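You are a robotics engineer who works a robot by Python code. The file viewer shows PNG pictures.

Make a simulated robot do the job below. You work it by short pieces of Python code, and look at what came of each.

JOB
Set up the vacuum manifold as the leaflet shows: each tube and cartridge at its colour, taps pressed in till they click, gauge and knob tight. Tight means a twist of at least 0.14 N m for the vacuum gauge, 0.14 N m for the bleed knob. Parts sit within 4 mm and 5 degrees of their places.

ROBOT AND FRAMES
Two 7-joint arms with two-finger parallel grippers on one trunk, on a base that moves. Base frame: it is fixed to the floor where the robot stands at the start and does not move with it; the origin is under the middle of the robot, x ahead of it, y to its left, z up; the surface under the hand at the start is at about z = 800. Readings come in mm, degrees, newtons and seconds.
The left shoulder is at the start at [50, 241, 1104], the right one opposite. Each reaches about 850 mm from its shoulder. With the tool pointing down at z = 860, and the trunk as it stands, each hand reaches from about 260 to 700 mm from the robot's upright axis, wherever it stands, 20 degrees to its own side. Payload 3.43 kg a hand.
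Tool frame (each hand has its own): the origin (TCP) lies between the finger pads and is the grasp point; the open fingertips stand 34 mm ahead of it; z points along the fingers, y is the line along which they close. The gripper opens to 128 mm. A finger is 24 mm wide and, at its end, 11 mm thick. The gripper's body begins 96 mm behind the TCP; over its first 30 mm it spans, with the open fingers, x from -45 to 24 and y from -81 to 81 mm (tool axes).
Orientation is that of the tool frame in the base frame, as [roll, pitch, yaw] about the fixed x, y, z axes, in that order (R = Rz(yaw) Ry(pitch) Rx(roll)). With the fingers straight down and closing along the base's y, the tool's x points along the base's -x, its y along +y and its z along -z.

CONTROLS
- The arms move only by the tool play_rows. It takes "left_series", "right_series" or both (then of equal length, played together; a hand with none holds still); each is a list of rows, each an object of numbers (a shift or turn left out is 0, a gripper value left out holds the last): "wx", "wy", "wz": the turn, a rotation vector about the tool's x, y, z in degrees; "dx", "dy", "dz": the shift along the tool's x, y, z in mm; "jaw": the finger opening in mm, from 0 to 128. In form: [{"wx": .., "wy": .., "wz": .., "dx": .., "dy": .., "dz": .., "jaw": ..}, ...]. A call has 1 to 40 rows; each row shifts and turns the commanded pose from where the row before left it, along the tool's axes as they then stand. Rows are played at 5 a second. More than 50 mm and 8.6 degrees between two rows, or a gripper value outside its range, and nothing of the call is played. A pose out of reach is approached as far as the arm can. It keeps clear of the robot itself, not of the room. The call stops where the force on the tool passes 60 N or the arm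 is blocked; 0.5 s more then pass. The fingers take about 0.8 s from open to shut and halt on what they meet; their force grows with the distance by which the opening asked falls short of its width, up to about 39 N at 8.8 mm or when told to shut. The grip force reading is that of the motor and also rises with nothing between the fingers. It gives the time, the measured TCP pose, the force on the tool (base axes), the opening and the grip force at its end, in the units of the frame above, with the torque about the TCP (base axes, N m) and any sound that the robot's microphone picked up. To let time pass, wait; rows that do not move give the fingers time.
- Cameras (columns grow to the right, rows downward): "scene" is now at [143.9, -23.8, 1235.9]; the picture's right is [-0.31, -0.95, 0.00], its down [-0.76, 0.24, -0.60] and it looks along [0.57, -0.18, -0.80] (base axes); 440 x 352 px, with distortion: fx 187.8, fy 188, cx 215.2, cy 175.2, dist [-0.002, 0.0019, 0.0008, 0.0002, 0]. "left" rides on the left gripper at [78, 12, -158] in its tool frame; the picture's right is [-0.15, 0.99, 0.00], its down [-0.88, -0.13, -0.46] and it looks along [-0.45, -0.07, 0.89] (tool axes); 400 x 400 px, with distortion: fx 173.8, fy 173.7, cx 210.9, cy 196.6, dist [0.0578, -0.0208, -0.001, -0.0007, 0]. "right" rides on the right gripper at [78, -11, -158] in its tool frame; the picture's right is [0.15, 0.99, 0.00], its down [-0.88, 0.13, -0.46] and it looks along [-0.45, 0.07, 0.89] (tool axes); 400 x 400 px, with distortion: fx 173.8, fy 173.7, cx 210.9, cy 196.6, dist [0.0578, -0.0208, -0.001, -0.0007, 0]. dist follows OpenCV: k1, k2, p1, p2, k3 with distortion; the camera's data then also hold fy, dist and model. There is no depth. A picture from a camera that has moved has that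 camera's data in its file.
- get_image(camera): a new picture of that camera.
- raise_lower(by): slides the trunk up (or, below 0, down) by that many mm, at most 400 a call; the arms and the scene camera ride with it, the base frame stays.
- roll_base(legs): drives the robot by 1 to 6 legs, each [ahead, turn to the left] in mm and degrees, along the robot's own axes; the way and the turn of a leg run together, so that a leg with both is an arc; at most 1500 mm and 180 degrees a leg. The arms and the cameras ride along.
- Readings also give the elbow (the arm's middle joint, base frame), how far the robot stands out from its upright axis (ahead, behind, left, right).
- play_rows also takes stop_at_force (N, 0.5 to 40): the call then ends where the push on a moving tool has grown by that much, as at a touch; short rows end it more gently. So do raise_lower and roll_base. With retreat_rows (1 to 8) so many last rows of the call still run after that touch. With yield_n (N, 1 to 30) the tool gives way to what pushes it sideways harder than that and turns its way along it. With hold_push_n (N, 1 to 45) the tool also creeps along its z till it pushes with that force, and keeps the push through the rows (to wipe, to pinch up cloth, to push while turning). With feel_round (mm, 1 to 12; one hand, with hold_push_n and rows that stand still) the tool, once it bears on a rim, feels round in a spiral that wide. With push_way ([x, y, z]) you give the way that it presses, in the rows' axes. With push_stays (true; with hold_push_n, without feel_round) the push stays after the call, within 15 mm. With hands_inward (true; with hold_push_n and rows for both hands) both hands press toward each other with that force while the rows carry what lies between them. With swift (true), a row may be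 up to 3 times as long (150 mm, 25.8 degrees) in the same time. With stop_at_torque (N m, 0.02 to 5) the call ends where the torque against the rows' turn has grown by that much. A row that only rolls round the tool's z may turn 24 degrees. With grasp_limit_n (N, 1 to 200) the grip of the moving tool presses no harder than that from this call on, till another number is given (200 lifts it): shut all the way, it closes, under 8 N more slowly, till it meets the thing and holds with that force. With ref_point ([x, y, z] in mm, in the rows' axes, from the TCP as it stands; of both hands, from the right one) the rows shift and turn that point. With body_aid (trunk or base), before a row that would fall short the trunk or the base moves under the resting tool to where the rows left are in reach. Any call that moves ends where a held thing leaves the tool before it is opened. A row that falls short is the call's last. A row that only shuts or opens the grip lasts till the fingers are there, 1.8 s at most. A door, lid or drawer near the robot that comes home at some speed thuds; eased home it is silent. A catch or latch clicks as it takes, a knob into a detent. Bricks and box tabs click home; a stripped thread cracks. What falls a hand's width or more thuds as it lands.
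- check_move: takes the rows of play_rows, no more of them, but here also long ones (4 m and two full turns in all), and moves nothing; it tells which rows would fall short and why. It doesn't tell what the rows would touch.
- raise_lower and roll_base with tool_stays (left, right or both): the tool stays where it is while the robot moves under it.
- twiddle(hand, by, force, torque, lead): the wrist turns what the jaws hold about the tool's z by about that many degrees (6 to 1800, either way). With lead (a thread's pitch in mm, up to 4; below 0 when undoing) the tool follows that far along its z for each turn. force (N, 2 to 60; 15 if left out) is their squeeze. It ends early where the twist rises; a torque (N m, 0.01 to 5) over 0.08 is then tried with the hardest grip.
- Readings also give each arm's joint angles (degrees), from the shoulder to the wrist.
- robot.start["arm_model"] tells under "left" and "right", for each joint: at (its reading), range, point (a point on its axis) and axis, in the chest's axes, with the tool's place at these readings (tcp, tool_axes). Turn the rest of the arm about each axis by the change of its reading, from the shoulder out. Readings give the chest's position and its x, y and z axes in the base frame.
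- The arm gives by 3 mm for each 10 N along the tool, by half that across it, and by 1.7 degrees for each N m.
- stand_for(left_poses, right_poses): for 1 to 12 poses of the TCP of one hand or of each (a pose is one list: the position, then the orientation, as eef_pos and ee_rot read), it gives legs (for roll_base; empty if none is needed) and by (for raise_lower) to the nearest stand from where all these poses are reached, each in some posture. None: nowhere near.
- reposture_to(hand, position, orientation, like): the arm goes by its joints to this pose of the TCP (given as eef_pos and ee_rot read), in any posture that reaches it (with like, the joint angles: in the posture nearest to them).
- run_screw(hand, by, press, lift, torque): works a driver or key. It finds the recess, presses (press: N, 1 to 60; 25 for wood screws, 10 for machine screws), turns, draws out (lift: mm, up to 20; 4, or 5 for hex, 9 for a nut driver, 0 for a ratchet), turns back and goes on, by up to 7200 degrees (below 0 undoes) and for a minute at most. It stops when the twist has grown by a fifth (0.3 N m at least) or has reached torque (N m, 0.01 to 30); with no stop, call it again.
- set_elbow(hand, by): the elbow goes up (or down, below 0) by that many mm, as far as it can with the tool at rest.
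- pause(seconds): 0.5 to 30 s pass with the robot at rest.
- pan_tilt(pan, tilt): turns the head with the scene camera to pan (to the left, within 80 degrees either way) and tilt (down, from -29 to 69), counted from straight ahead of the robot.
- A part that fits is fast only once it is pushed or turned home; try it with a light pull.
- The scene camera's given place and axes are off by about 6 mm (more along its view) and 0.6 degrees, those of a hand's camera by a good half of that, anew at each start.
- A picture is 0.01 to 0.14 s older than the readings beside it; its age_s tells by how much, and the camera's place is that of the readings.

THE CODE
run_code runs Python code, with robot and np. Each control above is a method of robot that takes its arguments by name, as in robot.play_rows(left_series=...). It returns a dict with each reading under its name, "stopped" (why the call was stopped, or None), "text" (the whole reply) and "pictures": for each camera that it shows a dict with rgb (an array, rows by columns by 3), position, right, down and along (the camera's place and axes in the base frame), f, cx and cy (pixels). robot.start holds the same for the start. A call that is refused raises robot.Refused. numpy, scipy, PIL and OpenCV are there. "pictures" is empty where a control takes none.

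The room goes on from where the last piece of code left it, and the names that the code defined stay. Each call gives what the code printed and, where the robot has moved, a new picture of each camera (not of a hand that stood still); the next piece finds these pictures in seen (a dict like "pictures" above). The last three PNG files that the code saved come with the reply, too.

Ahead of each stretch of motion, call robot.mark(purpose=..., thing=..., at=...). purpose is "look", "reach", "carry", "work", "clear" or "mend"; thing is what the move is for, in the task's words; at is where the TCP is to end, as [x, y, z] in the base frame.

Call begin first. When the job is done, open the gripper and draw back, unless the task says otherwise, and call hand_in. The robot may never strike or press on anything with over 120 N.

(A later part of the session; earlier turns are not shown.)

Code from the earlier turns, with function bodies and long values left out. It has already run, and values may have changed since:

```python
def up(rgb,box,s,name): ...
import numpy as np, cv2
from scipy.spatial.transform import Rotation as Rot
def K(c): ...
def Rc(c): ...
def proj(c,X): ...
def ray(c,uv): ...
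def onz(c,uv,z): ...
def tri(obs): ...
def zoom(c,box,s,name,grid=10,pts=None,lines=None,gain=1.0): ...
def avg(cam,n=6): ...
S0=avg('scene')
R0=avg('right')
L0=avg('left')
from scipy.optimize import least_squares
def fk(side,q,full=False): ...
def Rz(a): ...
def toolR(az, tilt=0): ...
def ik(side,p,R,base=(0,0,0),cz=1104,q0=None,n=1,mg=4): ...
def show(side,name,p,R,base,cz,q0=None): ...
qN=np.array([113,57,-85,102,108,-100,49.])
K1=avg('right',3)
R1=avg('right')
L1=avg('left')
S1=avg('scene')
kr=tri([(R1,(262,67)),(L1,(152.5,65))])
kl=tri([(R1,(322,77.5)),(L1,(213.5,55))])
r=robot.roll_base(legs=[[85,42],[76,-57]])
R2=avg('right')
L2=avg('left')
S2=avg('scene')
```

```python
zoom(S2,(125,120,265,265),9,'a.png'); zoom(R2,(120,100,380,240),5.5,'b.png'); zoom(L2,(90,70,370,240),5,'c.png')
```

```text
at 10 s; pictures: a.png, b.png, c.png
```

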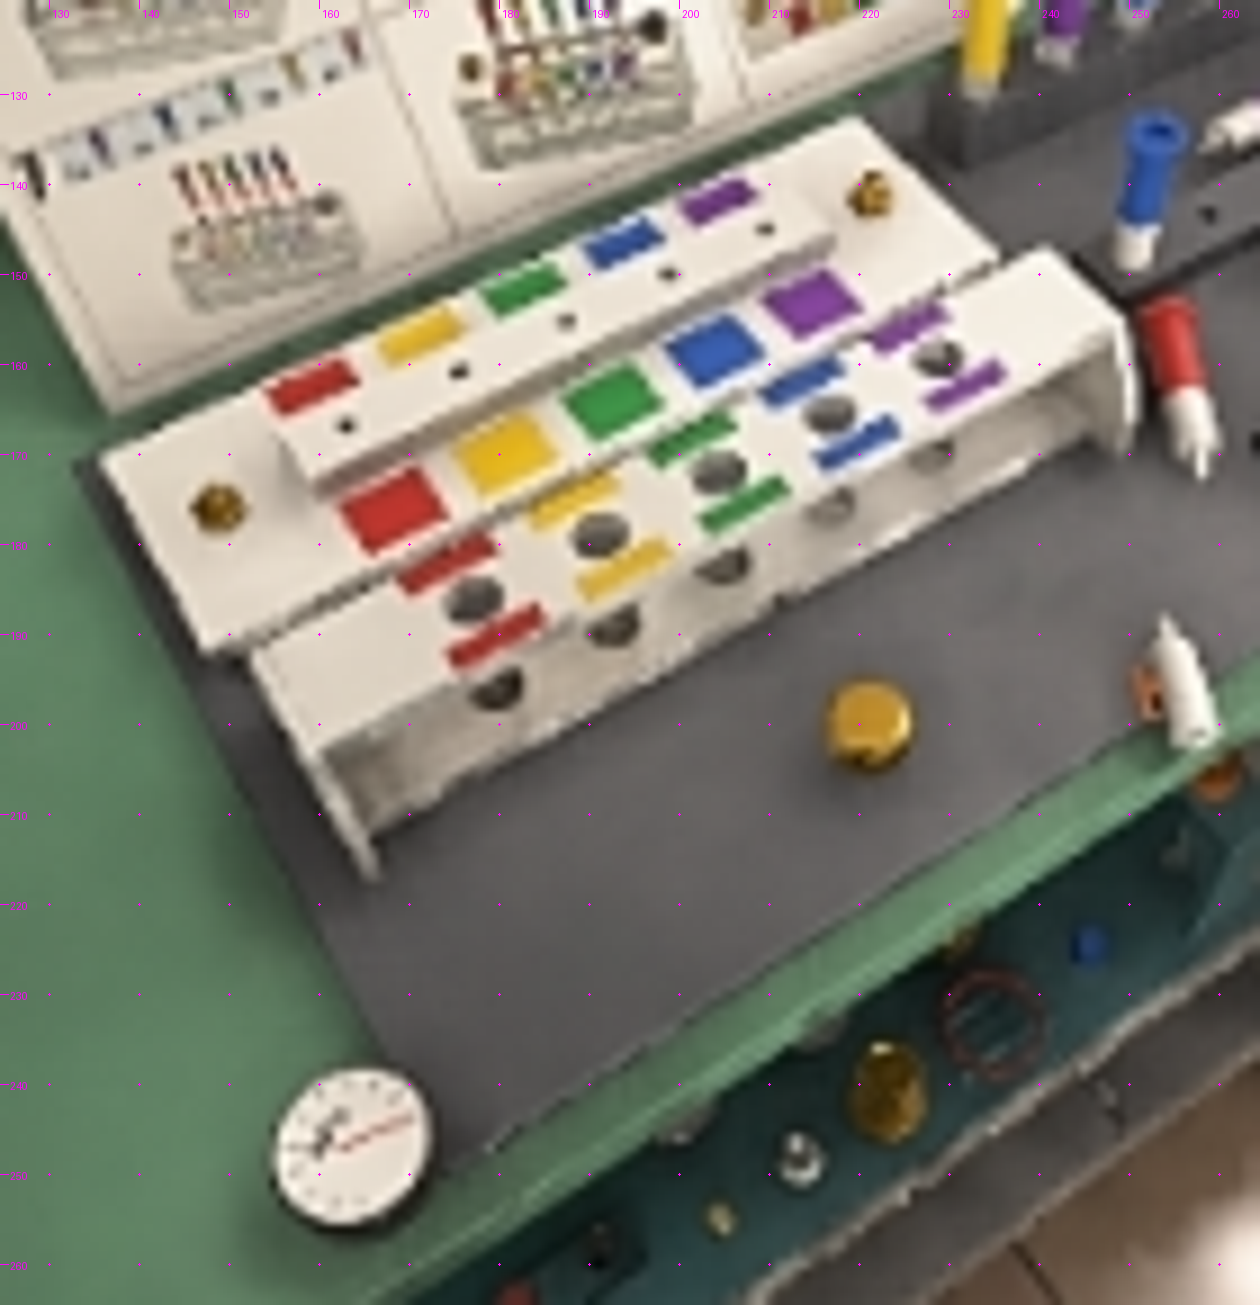

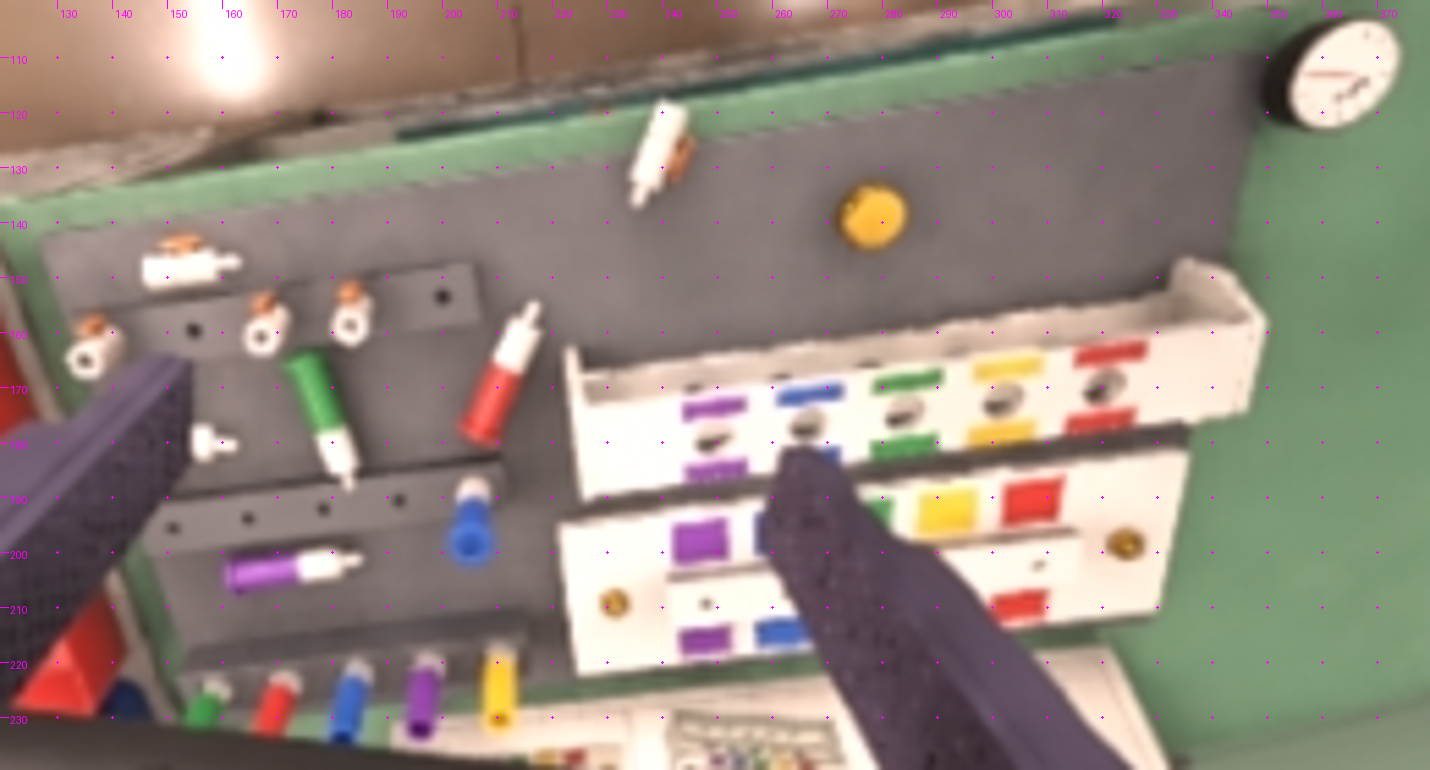

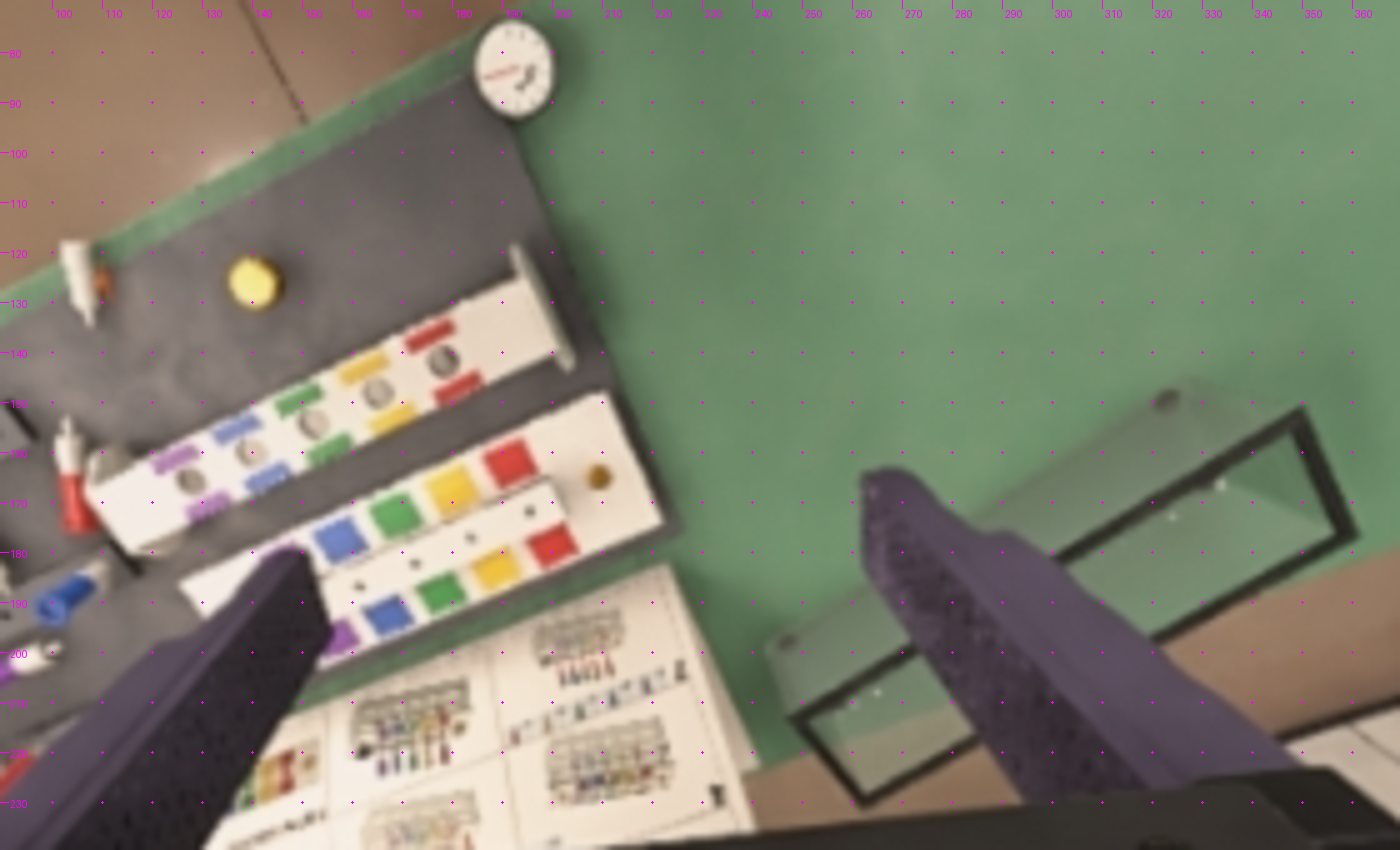

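```python
src3='''
from scipy import ndimage as ndi
def blob(c,uv,rad=6,dark=False,bg=None):
    rgb=c['rgb'].astype(np.float32); s=6; u,v=uv; x0=int(round(u))-rad-2; y0=int(round(v))-rad-2; n=2*rad+5
    P=cv2.getRectSubPix(rgb,(n,n),(x0+rad+2,y0+rad+2)); P=cv2.resize(P,None,fx=s,fy=s,interpolation=cv2.INTER_CUBIC)
    cu,cv_=int((u+.5-x0)*s),int((v+.5-y0)*s)
    if dark:
        g=ndi.gaussian_filter(P.sum(2),2); w=int(1.5*s); sub=g[cv_-w:cv_+w+1,cu-w:cu+w+1]; i,j=np.unravel_index(sub.argmin(),sub.shape); cu,cv_=cu-w+j,cv_-w+i
    fg=P[cv_-2:cv_+3,cu-2:cu+3].reshape(-1,3).mean(0)
    if bg is None:
        yy,xx=np.mgrid[:P.shape[0],:P.shape[1]]; rr=np.hypot(xx-cu,yy-cv_)/s; ring=P[(rr>rad-1.5)&(rr<rad+.5)]
        if dark: bg=np.median(ring,0)
        else: bg=ring[np.argsort(ring.min(1))[int(len(ring)*.7):]].mean(0)
    d=fg-bg; a=((P-bg)@d)/(d@d)
    m=(a>.5)
    if not dark: m&=np.linalg.norm(P-bg-a[...,None]*d,axis=2)<0.33*np.linalg.norm(d)
    lab,_=ndi.label(m); m=lab==lab[cv_,cu]; yy,xx=np.nonzero(m); w=np.minimum(a[m],1)-.4
    return np.array([((xx*w).sum()/w.sum()+.5)/s-.5+x0,((yy*w).sum()/w.sum()+.5)/s-.5+y0])
CAL={k:np.zeros(6) for k in ('scene','left','right')}
def corr(c,p):
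    R=Rc(c); d=dict(c); d['position']=c['position']+R.T@p[:3]; R2=Rot.from_rotvec(np.radians(p[3:])).as_matrix()@R
    d['right'],d['down'],d['along']=R2; return d
VIEW={}; OBS={}; PT={}; VP={}
def V(n):
    cam,c=VIEW[n]; c=corr(c,CAL[cam]); return corr(c,VP[n]) if n in VP else c
def fproj(c,X):
    Y=(np.atleast_2d(X)-c['position'])@np.array([c['right'],c['down'],c['along']]).T; x=Y[:,0]/Y[:,2]; y=Y[:,1]/Y[:,2]; k1,k2,p1,p2,k3=c['dist']; r2=x*x+y*y; f=1+k1*r2+k2*r2*r2
    return np.c_[c['f']*(x*f+2*p1*x*y+p2*(r2+2*x*x))+c['cx'],c['fy']*(y*f+p1*(r2+2*y*y)+2*p2*x*y)+c['cy']]
def BA(extra=None,verbose=True,sv=(0.5,0.08)):
    from scipy.sparse import lil_matrix
    names=sorted({p for (v,p) in OBS if sum(1 for (a,b) in OBS if b==p)>1}); views=sorted({v for (v,p) in OBS if p in names}); cams=list(CAL)
    for p in names:
        if p not in PT: PT[p]=tri([(V(v),uv) for (v,q),uv in OBS.items() if q==p])[0]
    x0=np.r_[np.concatenate([CAL[k] for k in cams]),np.concatenate([VP.get(v,np.zeros(6)) for v in views]),np.concatenate([PT[p] for p in names])]
    by={v:[(names.index(p),uv) for (a,p),uv in OBS.items() if a==v and p in names] for v in views}
    ix={v:np.array([i for i,_ in by[v]]) for v in views}; uvs={v:np.array([u for _,u in by[v]],float) for v in views}
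    nv=len(views); sc={'scene':np.array([4,4,7,.45,.45,.45]),'left':np.array([2.3,2.3,4,.27,.27,.27]),'right':np.array([2.3,2.3,4,.27,.27,.27])}
    svv=np.tile([sv[0]]*3+[sv[1]]*3,nv)
    def f(x):
        X=x[18+6*nv:].reshape(-1,3); r=[]; C={k:x[6*i:6*i+6] for i,k in enumerate(cams)}
        for j,v in enumerate(views):
            cam,c=VIEW[v]; c=corr(corr(c,C[cam]),x[18+6*j:24+6*j]); r.append(((fproj(c,X[ix[v]])-uvs[v])/.25).ravel())
        r+= [C[k]/sc[k] for k in cams]+[x[18:18+6*nv]/svv]
        if extra: r.append(extra(dict(zip(names,X)),C))
        return np.concatenate(r)
    s=least_squares(f,x0,loss='soft_l1',f_scale=2.,max_nfev=25); x=s.x
    for i,k in enumerate(cams): CAL[k]=x[6*i:6*i+6]
    for j,v in enumerate(views): VP[v]=x[18+6*j:24+6*j]
    for i,p in enumerate(names): PT[p]=x[18+6*nv+3*i:21+6*nv+3*i]
    sd=np.sqrt(np.diag(np.linalg.inv(s.jac.T@s.jac)))
    if verbose:
        for i,k in enumerate(cams): print(k,np.array2string(CAL[k],precision=2),'sd',np.array2string(sd[6*i:6*i+6],precision=2))
        for v in views:
            e=fproj(V(v),np.array([PT[names[i]] for i in ix[v]]))-uvs[v]; n=np.linalg.norm(e,axis=1)
            print(v,len(n),'rms %.2f'%np.sqrt((n**2).mean()),np.array2string(VP[v],precision=2),[(names[i],round(float(a),1)) for i,a in zip(ix[v],n) if a>.8])
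def add(v,d,mode=None,rad=6):
    for p,uv in d.items():
        b=np.array(uv,float) if mode is None else blob(VIEW[v][1],uv,rad,dark=(mode=='dark'))
        if np.linalg.norm(b-uv)>1.3: print('far',v,p,uv,b); b=np.array(uv,float)
        OBS[(v,p)]=b
def zp(box,s):
    return lambda X,Y:(X/s+box[0]-.5,Y/s+box[1]-.5)
'''
open('h3.py','w').write(src3); exec(src3)
for n,c in dict(S0=S0,S1=S1,S2=S2,R0=R0,R1=R1,R2=R2,L0=L0,L1=L1,L2=L2).items(): VIEW[n]=({'S':'scene','R':'right','L':'left'}[n[0]],c)
z=zp((125,120),9)
add('S2',dict(lf_r=z(393,511),lf_y=z(505,454),lf_g=z(612,402),lf_b=z(714,352),lf_p=z(811,303)),'c',8)
add('S2',dict(rf_r=z(497,636),rf_y=z(624,570),rf_g=z(745,505),rf_b=z(858,444),rf_p=z(965,387),rb_r=z(446,564),rb_y=z(572,500),rb_g=z(692,438),rb_b=z(803,381),rb_p=z(908,327)),'c',7)
add('S2',dict(lh_r=z(347,426),lh_y=z(459,372),lh_g=z(567,321),lh_b=z(668,274),lh_p=z(766,229),ch1=z(1209,214)),'dark',3)
add('S2',dict(gauge=z(353,1146),knob=z(868,716)))
z=zp((120,100),5.5)
add('R2',dict(lf_r=z(1032,501),lf_y=z(947,511),lf_p=z(701,541),rf_r=z(1110,354),rf_y=z(1008,368),rf_g=z(908,381),rf_b=z(810,394),rf_p=z(715,407),rb_r=z(1100,421),rb_y=z(1002,434),rb_g=z(905,446),rb_p=z(715,471)),'c',8)
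add('R2',dict(lh_r=z(1039,565),lh_p=z(706,603),ch1=z(399,500),ch2=z(324,509),ch3=z(248,518),ch4=z(173,528),th0=z(443,297),th3=z(194,330)),'dark',3)
add('R2',dict(t1=z(351,325),t2=z(260,336),t4=z(85,360)),'dark',3)
add('R2',dict(gauge=z(1345,74),knob=z(875,217)))
z=zp((90,70),5)
add('L2',dict(lf_r=z(511,462),lf_y=z(454,490),lf_g=z(397,516),lf_b=z(340,541),rf_r=z(430,336),rf_y=z(365,368),rf_g=z(301,399),rf_b=z(237,429),rf_p=z(176,459),rb_r=z(458,388),rb_y=z(393,419),rb_g=z(330,449),rb_b=z(268,479),rb_p=z(208,507)),'c',7)
add('L2',dict(lh_r=z(530,511),lh_y=z(472,538),lh_g=z(415,563),lh_b=z(359,587)),'dark',3)
add('L2',dict(gauge=z(514,69),knob=z(252,283),f_FL=z(1166,400),f_FR=z(787,641),k_FL=z(1303,405),k_BL=z(1361,538),k_FR=z(788,718),k_BR=z(863,809)))
add('L2',dict(th0=(88.3,156),ch3=(81,196.7),ch4=(72,200.7)),'dark',3)
z=zp((140,90),10)
add('S0',dict(rf_r=z(458,496),rf_y=z(602,458),rf_g=z(741,425),rf_b=z(876,392),rf_p=z(1006,359)),'c',7)
add('S0',dict(lh_r=z(379,320),lh_y=z(502,291),lh_g=z(621,265),lh_b=z(740,239),lh_p=z(850,214)),'dark',3)
add('S0',dict(gauge=z(208,920),knob=z(828,664)))
z=zp((235,70),11)
add('S0',dict(th0=z(493,773),th3=z(838,678),ch1=z(431,533),ch2=z(539,507),ch3=z(643,482),ch4=z(746,456),t1=z(651,654),t2=z(768,620),t4=z(1000,555)),'dark',3)
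z=zp((10,50),7)
add('S0',dict(f_FL=z(323,605),f_FR=z(895,412),f_BL=z(305,531),f_BR=z(853,355),k_FL=z(118,447),k_FR=z(868,232),k_BR=z(804,153),k_BL=z(102,337)))
z=zp((80,130),5)
add('R0',dict(lf_p=z(684,507),lf_b=z(756,513),lf_g=z(829,518),lf_y=z(901,524),rf_p=z(711,413),rf_b=z(798,420),rf_g=z(883,428),rb_p=z(704,466),rb_b=z(787,472),rb_g=z(870,480)),'c',8)
add('R0',dict(th0=z(487,248),th3=z(237,227),ch1=z(409,415),ch2=z(335,409),t1=z(387,266),t4=z(112,241)),'dark',3)
add('R0',dict(gauge=z(1281,254)))
z=zp((0,120),6)
add('L0',dict(lf_r=z(1062,531),lf_y=z(989,544),rf_r=z(999,417),rb_r=z(1018,475),rf_p=z(660,477)),'c',7)
add('L0',dict(lh_r=z(1073,591),lh_y=z(1000,604),lh_g=z(925,617),lh_b=z(853,629),th0=z(434,375),ch1=z(464,557),ch2=z(393,569),ch3=z(324,582),ch4=z(255,594),t1=z(305,415),t2=z(227,430),t4=z(72,457)),'dark',3)
add('L0',dict(gauge=z(1158,166),knob=z(802,297)))
add('S2',dict(f_FL=(17.8,210),f_FR=(112,154.3),f_BR=(102,145),k_BR=(89,117.6),k_FR=(103.5,130.5)))
add('S2',dict(th0=(270.3,168)),'dark',3)
import time; t=time.time(); BA(); print(time.time()-t)
for k in sorted(PT): print(k,PT[k])
```

```text
far S2 lf_r (168.16666666666666, 176.27777777777777) [168.3 174.9]
far S2 lf_g (192.5, 164.16666666666666) [191.9 162.6]
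far S2 lf_p (214.61111111111111, 153.16666666666666) [213.5 152.2]
far S2 rf_g (207.27777777777777, 175.61111111111111) [206.  174.1]
far S2 rf_b (219.83333333333331, 168.83333333333334) [218.5 167.5]
far S2 rf_p (231.72222222222223, 162.5) [230.6 161.2]
far S2 rb_b (213.72222222222223, 161.83333333333334) [215.3 160.8]
far S2 rb_p (225.38888888888889, 155.83333333333334) [223.2 156.6]
far R2 rb_g (284.0454545454545, 180.5909090909091) [283.5 184.1]
far L2 rf_g (149.7, 149.3) [148.2 144.6]
far L2 rf_p (124.7, 161.3) [126.4 161.2]
far L2 rb_g (155.5, 159.3) [157.4 163.6]
far L2 rb_p (131.1, 170.9) [132.5 170.7]
far S0 rf_r (185.3, 139.1) [183.5 137.3]
far S0 rf_g (213.6, 132.0) [211.8 131.5]
far S0 rf_b (227.1, 128.7) [226.2 127.6]
far S0 t4 (325.4090909090909, 119.95454545454545) [324.  121.8]
far R0 lf_g (245.3, 233.1) [245.5 235. ]
far R0 rf_g (256.1, 215.1) [255.6 216.7]
far R0 rb_g (253.5, 225.5) [254.7 226.4]
far L0 rb_r (169.16666666666666, 198.66666666666669) [168.3 197.3]
far L0 lh_b (141.66666666666666, 224.33333333333331) [138.6 221.7]
scene [ 9.02  3.07 15.33  0.04 -0.2   0.21] sd [2.02 2.36 3.09 0.19 0.21 0.19]
left [ 0.66  3.63  3.62 -0.06 -0.17  0.24] sd [2.1  2.17 3.17 0.19 0.2  0.18]
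right [ 2.17 -0.37 -5.29  0.11  0.02 -0.05] sd [1.8  1.74 3.16 0.19 0.2  0.17]
L0 19 rms 0.24 [-0.13 -0.03  0.07 -0.04 -0.01  0.03] []
L2 29 rms 0.22 [ 0.17  0.17 -0.02  0.03 -0.01 -0.01] []
R0 17 rms 0.30 [ 0.49  0.04 -0.19  0.02 -0.05 -0.  ] [('rf_b', 1.0)]
R2 25 rms 0.21 [-0.37 -0.06  0.12 -0.01  0.06 -0.  ] []
S0 28 rms 0.29 [ 0.02  0.    0.24 -0.02 -0.03 -0.04] [('rf_p', 1.0)]
S2 29 rms 0.28 [ 0.07  0.04 -0.19  0.02  0.03  0.05] [('rf_r', 0.9)]
6.49504542350769
ch1 [ 605.8 -396.   823.7]
ch2 [ 607.  -435.5  823.6]
ch3 [ 609.1 -474.7  823.9]
ch4 [ 611.2 -514.3  823.9]
f_BR [899.6  68.8 805.2]
f_FL [757.1 316.  805.1]
f_FR [831.6  49.6 807.9]
gauge [450.5  12.6 829.2]
k_BL [831.2 354.2 904.9]
k_BR [911.3  58.2 908.2]
k_FL [744.4 329.9 902.1]
k_FR [829.3  33.  903.8]
knob [ 487.7 -167.2  827.8]
lf_b [ 642.  -200.1  825.4]
lf_g [ 640.2 -158.4  824.7]
lf_p [ 644.9 -241.4  825.2]
lf_r [637.4 -75.9 824.5]
lf_y [ 639.2 -117.   825.1]
lh_b [ 670.8 -198.7  839.6]
lh_g [ 669.1 -157.1  839.9]
lh_p [ 674.1 -240.5  837.9]
lh_r [665.  -74.4 838.7]
lh_y [ 666.9 -115.9  839.7]
rb_b [ 582.9 -202.1  868.3]
rb_g [ 580.3 -159.3  867.6]
rb_p [ 585.  -242.1  868.8]
rb_r [577.9 -76.7 867. ]
rb_y [ 578.5 -117.4  865.5]
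rf_b [ 551.9 -202.3  867.3]
rf_g [ 550.1 -160.7  866.6]
rf_p [ 554.1 -243.6  867.6]
rf_r [548.  -77.8 865. ]
rf_y [ 548.9 -119.6  865.8]
t1 [ 506.4 -400.5  852.9]
t2 [ 508.1 -440.   852.8]
t4 [ 511.9 -518.8  853.9]
th0 [ 504.9 -361.1  821.2]
th3 [ 510.7 -479.4  821.6]
at 10 s; pictures: none, as the robot has not moved
```

```python
src4='''
from scipy.spatial.transform import Slerp
ST={}
def upd(r):
    ST.update({k:v for k,v in r.items() if k not in('pictures',)}); return r
def pose(side):
    return np.array(ST[side+'_eef_pos'],float),Rot.from_euler('xyz',ST[side+'_ee_rot'],degrees=True).as_matrix()
def path(p0,R0_,wps,v=40.,w=7.5,blend=30.,n=None,ease=True):
    P=[np.array(p0,float)]+[np.array(a[0],float) for a in wps]; Rs=[R0_]
    for a in wps: Rs.append(Rs[-1] if a[1] is None else a[1])
    ro=Rot.from_matrix(np.array(Rs)); L=[max(np.linalg.norm(P[i+1]-P[i]),np.degrees((ro[i].inv()*ro[i+1]).magnitude())*v/w,1e-3) for i in range(len(P)-1)]
    S=np.r_[0,np.cumsum(L)]; sl=Slerp(S,ro); Pa=np.array(P); lin=lambda s:np.array([np.interp(s,S,Pa[:,k]) for k in range(3)])
    def at(s):
        for i in range(1,len(S)-1):
            b=min(blend,L[i-1]*.5,L[i]*.5)
            if abs(s-S[i])<b:
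                t=(s-S[i]+b)/(2*b); return (1-t)**2*lin(S[i]-b)+2*t*(1-t)*Pa[i]+t*t*lin(S[i]+b)
        return lin(s)
    if n is None: n=int(np.ceil(S[-1]/v))+(2 if ease and S[-1]>v*.6 else 0)
    n=max(n,1); wt=np.ones(n)
    if ease and n>=4: wt[0]=wt[-1]=.35; wt[1]=wt[-2]=.75
    elif ease and n==3: wt[0]=wt[-1]=.6
    ss=np.minimum(np.cumsum(wt)/wt.sum()*S[-1],S[-1])
    return [(at(s),sl(s).as_matrix(),s/S[-1]) for s in ss]
def mkrows(side,wps,jaw=None,jaw_from=0.,start=None,**k):
    p,R=pose(side) if start is None else start; rows=[]
    for q,Q,s in path(p,R,wps,**k):
        d=R.T@(q-p); wv=np.degrees(Rot.from_matrix(R.T@Q).as_rotvec())
        row=dict(dx=d[0],dy=d[1],dz=d[2],wx=wv[0],wy=wv[1],wz=wv[2])
        if jaw is not None and s>=jaw_from: row['jaw']=jaw
        rows.append({a:round(float(b),3) for a,b in row.items()}); p,R=q,Q
    return rows
def brief(r,side):
    t=r['text'].split('\\n'); keys=('time','left_','right_','trunk','robot x','stands out','chest','head pan')
    print('t',r['time'],side,'pos',r[side+'_eef_pos'],'rot',r[side+'_ee_rot'],'F',r[side+'_force'],'M',r[side+'_moment'],'w',r[side+'_width'],'g',r[side+'_gripper_force'],'q',np.round(r[side+'_joint angles']),'cz',r['chest position'][2])
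    for l in t:
        if not l.startswith(keys) or 'mean' in l: print('   ',l)
def play(side,rows,**k):
    r=upd(robot.play_rows(**{side+'_series':rows},**k)); brief(r,side); return r
def chk(side,rows):
    t=robot.check_move(**{side+'_series':rows}); return t['text']
def go(side,wps,jaw=None,jaw_from=0.,opts={},**k):
    rows=mkrows(side,wps,jaw,jaw_from,**k); return play(side,rows,**opts)
def snap(name,cam,n=4):
    c=avg(cam,n); VIEW[name]=(cam,c); return c
def A(*a): return np.array(a,float)
'''
open('h4.py','w').write(src4); exec(src4); upd(r)
print('leaflet',tri([(V('S0'),(126,15)),(V('S2'),(83,61.5))]),tri([(V('S0'),(254,4)),(V('S2'),(218.7,31.7))]),tri([(V('S0'),(156,120)),(V('S2'),(137,165.5)),(V('L2'),(223.3,182.3))]))
TK=A(829,194,903.5)
rows=mkrows('left',[((720,200,1110),toolR(70)),((829,194,975),toolR(105.5))],blend=80)
print(len(rows),chk('left',rows))
```

```text
leaflet (array([ 891.2,   -3. , 1065.2]), [0.0, 0.0]) (array([ 913.9, -420.3, 1062.6]), [0.3, 0.3]) (array([745.3,  -7.9, 803.5]), [0.9, 0.7, 0.3])
18 every row is in reach
at 10 s; pictures: scene
```

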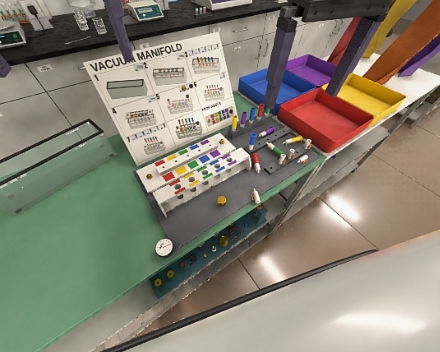

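```python
robot.mark(purpose='reach',thing='manifold tank',at=[829,194,885])
r=play('left',rows)
L3=snap('L3','left'); S3=snap('S3','scene')
box=np.array([PT[k] for k in ('k_FL','k_FR','k_BR','k_BL','k_FL')])
zoom(L3,(0,0,400,300),3.3,'a.png',grid=20,pts=proj(V('L3'),box))
```

```text
t 14.5 left pos [828.6, 194.3, 973.7] rot [179.5, 0.1, -74.6] F [-0.2, -0.4, 0.1] M [0.02, 0.02, 0.03] w 127.9 g 0.1 q [ 104.   24. -116.   40.  -66.   88.  -48.] cz 1153.4
    left joints allow a turn about the tool's z of: [120.0, -220.0]
    stops so far: 1
at 14 s; pictures: scene, left, a.png
```

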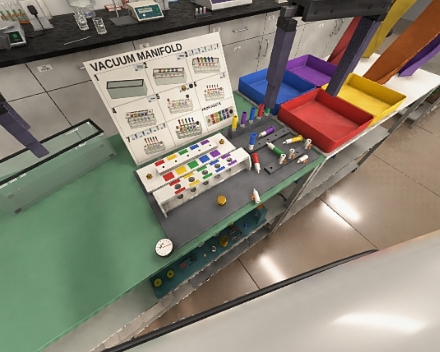

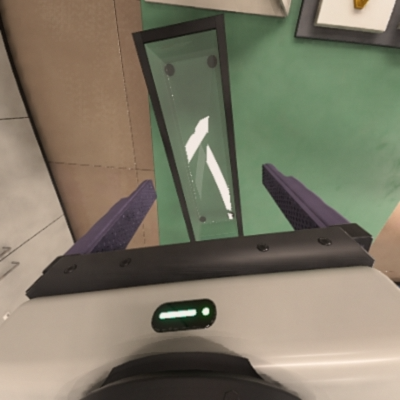

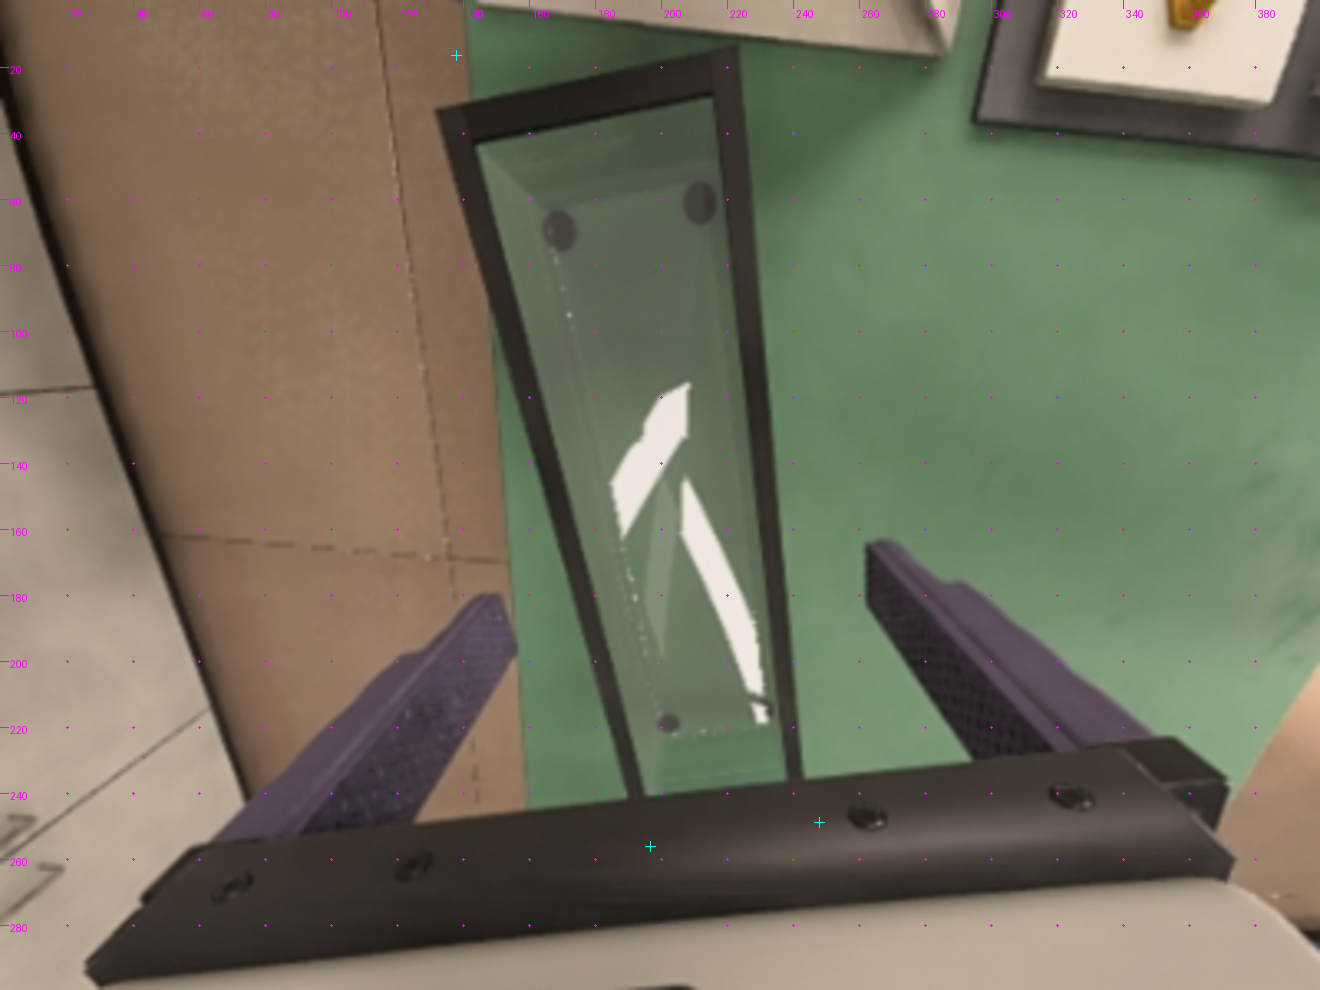

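```python
print({a:b for a,b in L3.items() if a!='rgb'}); p,R=pose('left'); print(R.T@(L3['position']-p), np.round(Rc(L3)@R,3).tolist())
z=zp((0,0),3.3)
print(proj(V('L3'),[PT[k] for k in ('k_FR','k_BR','f_FR','f_BR','f_FL')]))
add('L3',dict(k_FR=z(739,45),k_BR=z(437,109),f_FR=z(700,202),f_BR=z(560,231),f_BL=z(669,723),f_FL=z(762,707)))
BA()
for k in sorted(PT):
    if k[0] in 'kf' or k in('gauge','th0','lh_g'): print(k,PT[k])
```

```text
{'position': array([ 839. ,  116.1, 1132.7]), 'right': array([-1. , -0.1,  0. ]), 'down': array([-0.1,  0.9,  0.5]), 'along': array([-0.1,  0.5, -0.9]), 'f': 173.8, 'cx': 210.9, 'cy': 196.6, 'fy': 173.7, 'dist': array([ 0.1, -0. , -0. , -0. ,  0. ]), 'model': 'radial', 'age_s': 0.015}
[  77.9   12.1 -159. ] [[-0.146, 0.989, 0.002], [-0.881, -0.129, -0.455], [-0.45, -0.069, 0.891]]
[[230.6  -2.9]
 [138.   16.4]
 [219.8  50.3]
 [172.   59.8]
 [234.9 211.6]]
scene [ 7.46  5.49 11.79  0.2  -0.12  0.41] sd [1.72 2.21 2.43 0.18 0.16 0.14]
left [ 4.41  2.26  0.35 -0.13 -0.3   0.33] sd [1.51 1.6  2.58 0.16 0.15 0.14]
right [ 3.06 -1.16 -5.74  0.04 -0.08  0.07] sd [1.81 1.69 2.7  0.18 0.17 0.14]
L0 19 rms 0.24 [-0.   -0.16  0.1  -0.08 -0.03  0.05] []
L2 29 rms 0.24 [0.17 0.19 0.23 0.06 0.   0.  ] []
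L3 6 rms 0.23 [-0.01  0.07 -0.34  0.01  0.   -0.02] []
R0 17 rms 0.30 [ 0.6  -0.07 -0.17  0.   -0.07  0.  ] [('rf_b', 1.0)]
R2 25 rms 0.21 [-0.43  0.02  0.09  0.    0.06  0.  ] []
S0 29 rms 0.31 [ 0.09  0.14  0.1   0.01 -0.02 -0.03] [('rf_p', 1.0)]
S2 29 rms 0.30 [-0.01 -0.07 -0.06 -0.    0.02  0.05] [('rf_r', 0.9)]
f_BL [822.  344.9 799.1]
f_BR [901.5  76.2 799.9]
f_FL [759.3 326.1 798.1]
f_FR [838.1  56.7 798.8]
gauge [448.8  17.2 825.1]
k_BL [834.8 365.4 899.4]
k_BR [917.2  65.  902.4]
k_FL [746.2 340.  897.2]
k_FR [830.5  38.7 900.9]
knob [ 486.8 -164.4  823.9]
lh_g [ 670.3 -153.8  835.5]
th0 [ 504.6 -360.   817.5]
at 14 s; pictures: none, as the robot has not moved
```

```python
rows=mkrows('left',[((832.3,202.3,882),toolR(105.5))],v=30)+[dict(jaw=0)]
r=play('left',rows)
L4=snap('L4','left'); zoom(L4,(0,0,400,300),3.3,'a.png',grid=20)
```

```text
t 17.4 left pos [830.6, 199.4, 882.0] rot [-179.9, -0.1, -74.3] F [-7.4, 0.2, 1.4] M [0.2, -0.08, 0.06] w 90.3 g 39.3 q [  95.   25. -116.   41.  -68.   78.  -48.] cz 1153.4
    left joints allow a turn about the tool's z of: [120.0, -220.0]
    stops so far: 1
at 17 s; pictures: scene, left, a.png
```

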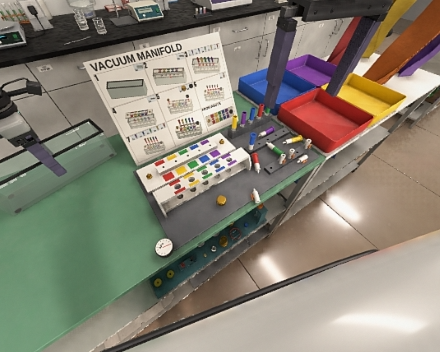

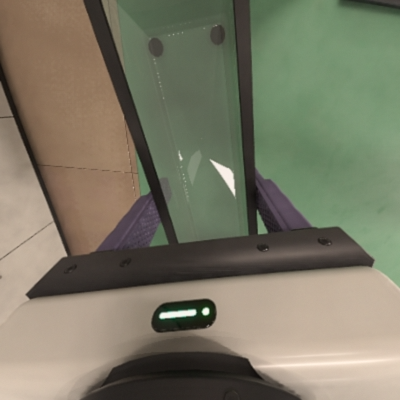

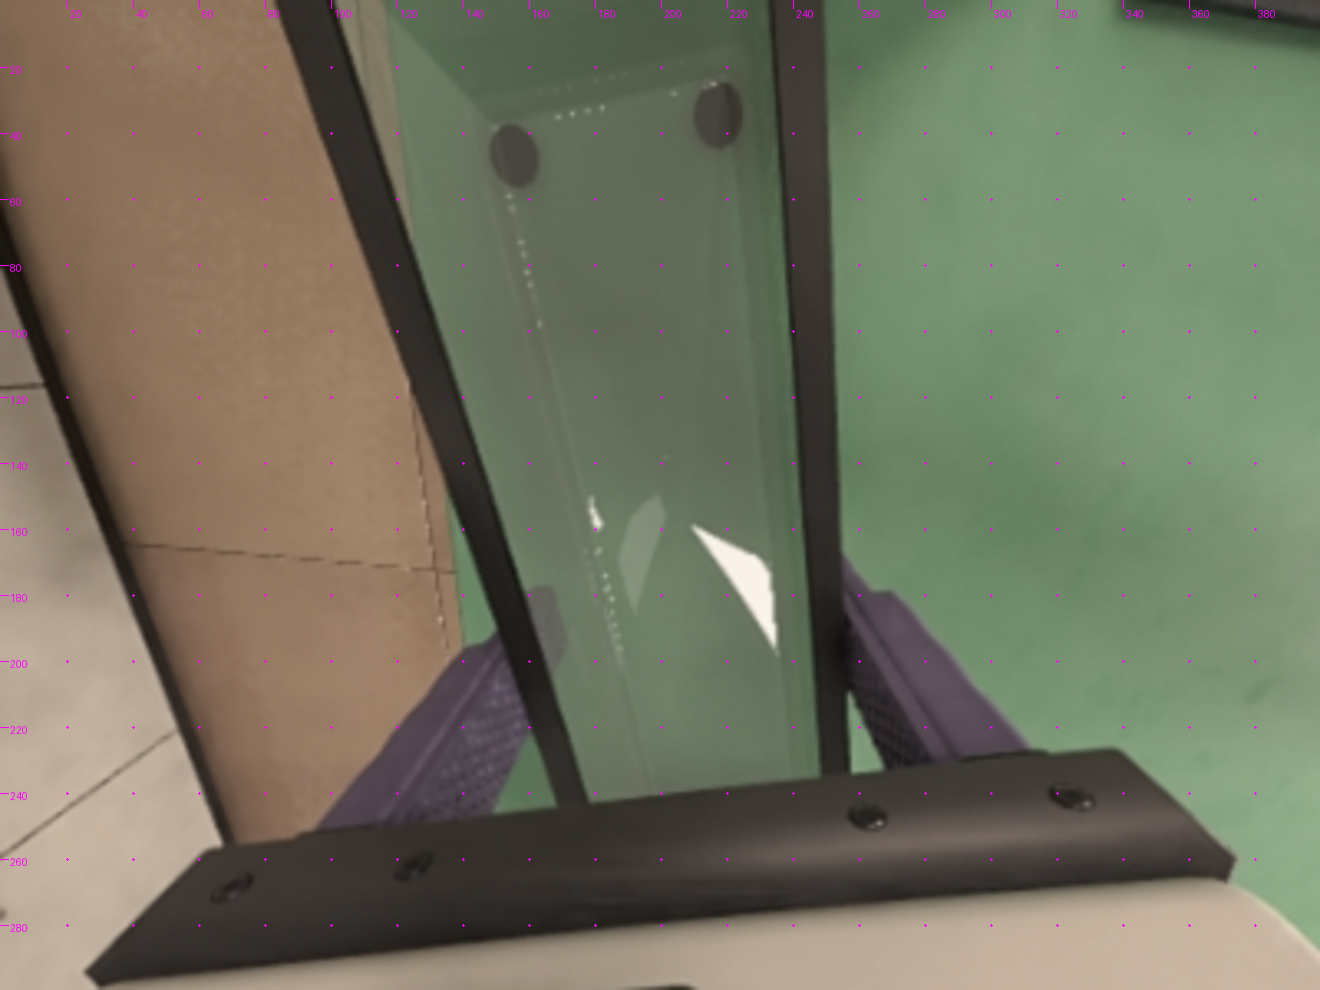

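```python
robot.mark(purpose='carry',thing='manifold tank',at=[545,200,882])
p,R=pose('left')
r=go('left',[(p+[0,0,18],R)],n=3,opts=dict(stop_at_force=30))
```

```text
t 19.3 left pos [831.8, 201.5, 901.7] rot [-179.9, -0.6, -74.6] F [0.4, 0.0, -18.5] M [-0.05, 0.03, 0.0] w 90.3 g 38.9 q [  98.   26. -116.   43.  -68.   80.  -48.] cz 1152.9
    left joints allow a turn about the tool's z of: [120.0, -220.0]
    stops so far: 1
at 19 s; pictures: scene, left
```

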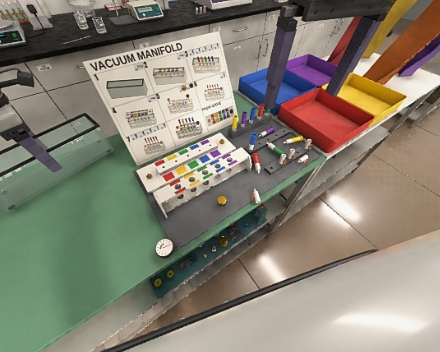

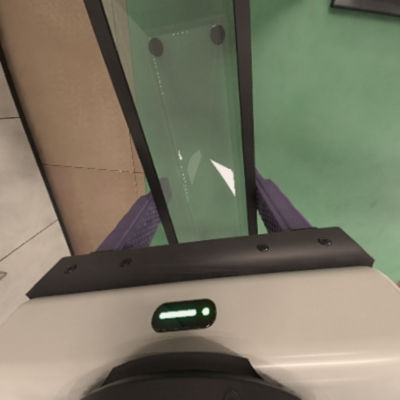

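```python
Rt=toolR(105.5)
rows=mkrows('left',[((810,203,908),Rt),((548,203,908),Rt),((548,203,890),Rt)],v=30,blend=14)
t=chk('left',rows); print(t)
if 'every row' in t:
    r=play('left',rows)
    r=go('left',[((548,203,876),Rt)],n=7,ease=False,opts=dict(stop_at_force=17))
```

```text
every row is in reach
t 22.2 left pos [547.6, 201.2, 888.9] rot [-179.9, 0.3, -74.3] F [-0.5, -0.4, -17.4] M [0.0, 0.0, -0.01] w 90.3 g 39.0 q [ 114.   58. -124.  127.  -88.   72.    5.] cz 1153.3
    left joints allow a turn about the tool's z of: [170.0, -170.0]
    stops so far: 1
t 23.9 left pos [549.0, 203.5, 882.6] rot [-179.9, 0.0, -74.3] F [-2.3, 1.9, -0.2] M [-0.02, -0.34, -0.06] w 90.2 g 38.9 q [ 113.   58. -124.  127.  -89.   72.    4.] cz 1154.1
    left joints allow a turn about the tool's z of: [170.0, -170.0]
    stops so far: 1
at 24 s; pictures: scene, left
```

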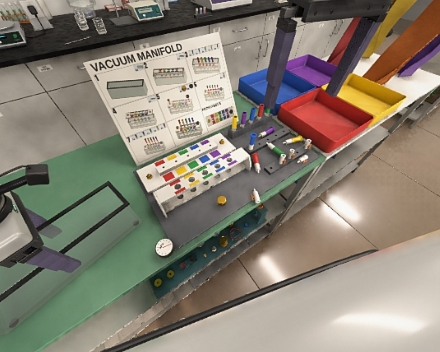

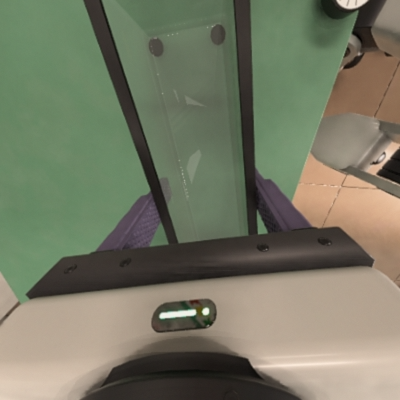

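```python
L5=snap('L5','left'); TKgrip=pose('left')
robot.mark(purpose='clear',thing='manifold tank',at=[545,170,1000])
p,R=pose('left')
rows=[dict(jaw=112)]+mkrows('left',[(p+[0,0,85],R),((545,170,1000),toolR(85))],v=40,blend=25)
r=play('left',rows)
L6=snap('L6','left'); S6=snap('S6','scene')
base=ST['robot x, y, heading']; print(base)
pr=A(base[0],base[1],0)+Rz(base[2])@A(340,-325,1090); Rr=toolR(base[2]+75)
q=show('right','x',pr,Rr,base,1154,qN); print(pr,Rot.from_matrix(Rr).as_euler('xyz',degrees=True))
for s in np.linspace(0,1,9):
    qq=A(*ST['right_joint angles'])*(1-s)+q*s; a,b,pts=fk('right',qq,True); print(a,b[:,2].round(2),pts[3])
```

```text
t 27.8 left pos [544.0, 171.4, 991.6] rot [-179.7, 0.1, -95.0] F [-0.1, -0.5, -0.7] M [-0.03, 0.01, 0.0] w 112.0 g 0.1 q [ 123.   53. -112.  125.  -72.   84.  -15.] cz 1155.5
    left joints allow a turn about the tool's z of: [160.0, -200.0]
    stops so far: 1
[147.4, 47.2, -13.5]
x 0.0 [ 119.   72.  -88.  118.  113. -111.  -24.]
[ 402.1 -348.2 1090. ] [-180.     0.  -118.5]
[ 416.  -292.1  -48.7] [ 0. -0. -1.] [ 162.2 -452.7  197.9]
[ 385.2 -372.4  -26. ] [ 0.1  0.  -1. ] [  93.5 -484.7  187.9]
[ 349.  -421.   -29.2] [ 0.1  0.1 -1. ] [  41.7 -511.2  153.2]
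[ 324.2 -436.7  -50. ] [ 0.1  0.2 -1. ] [  15.4 -531.5  104.8]
[ 316.2 -425.1  -74. ] [ 0.1  0.3 -1. ] [  17.  -544.9   56.2]
[ 320.6 -396.4  -89.3] [ 0.1  0.3 -0.9] [  42.3 -551.    20.5]
[ 329.2 -363.   -91.9] [-0.   0.3 -0.9] [  81.7 -550.1    7.3]
[ 336.3 -336.3  -82.9] [-0.   0.2 -1. ] [ 122.4 -542.5   20.4]
[ 340. -325.  -64.] [-0.  0. -1.] [ 151.5 -529.1   57.2]
at 28 s; pictures: scene, left
```

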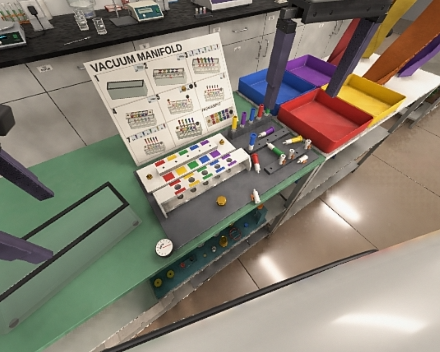

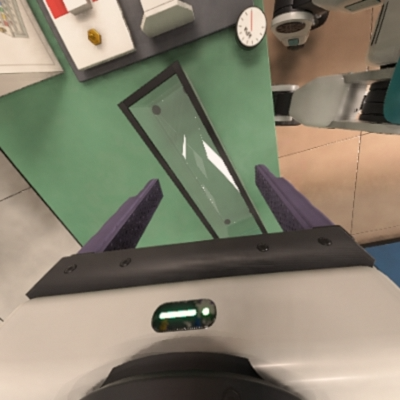

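```python
e,q=ik('right',pr,Rr,base,1154,A(105,72,-110,118,95,-90,-20)); print(q.round())
robot.mark(purpose='reach',thing='rack',at=pr.round().tolist())
r=upd(robot.reposture_to(hand='right',position=pr.round(1).tolist(),orientation=Rot.from_matrix(Rr).as_euler('xyz',degrees=True).round(1).tolist(),like=q.round(1).tolist())); brief(r,'right')
R7=snap('R7','right'); S7=snap('S7','scene')
zoom(L6,(0,0,400,260),3.4,'a.png',grid=20,pts=proj(V('L6'),[PT['gauge']])); zoom(R7,(0,0,400,260),3.4,'b.png',grid=20,pts=proj(V('R7'),np.array(list(PT.values()))))
```

```text
[ 125.   72.  -95.  118.  114. -109.  -25.]
t 33.2 right pos [402.6, -347.9, 1090.2] rot [180.0, 0.2, -118.6] F [0.5, 0.1, 0.5] M [-0.01, 0.01, -0.02] w 128.4 g 0.1 q [ 125.   71.  -95.  118.  114. -109.  -25.] cz 1152.0
    stops so far: 1
at 33 s; pictures: scene, right, a.png, b.png
```

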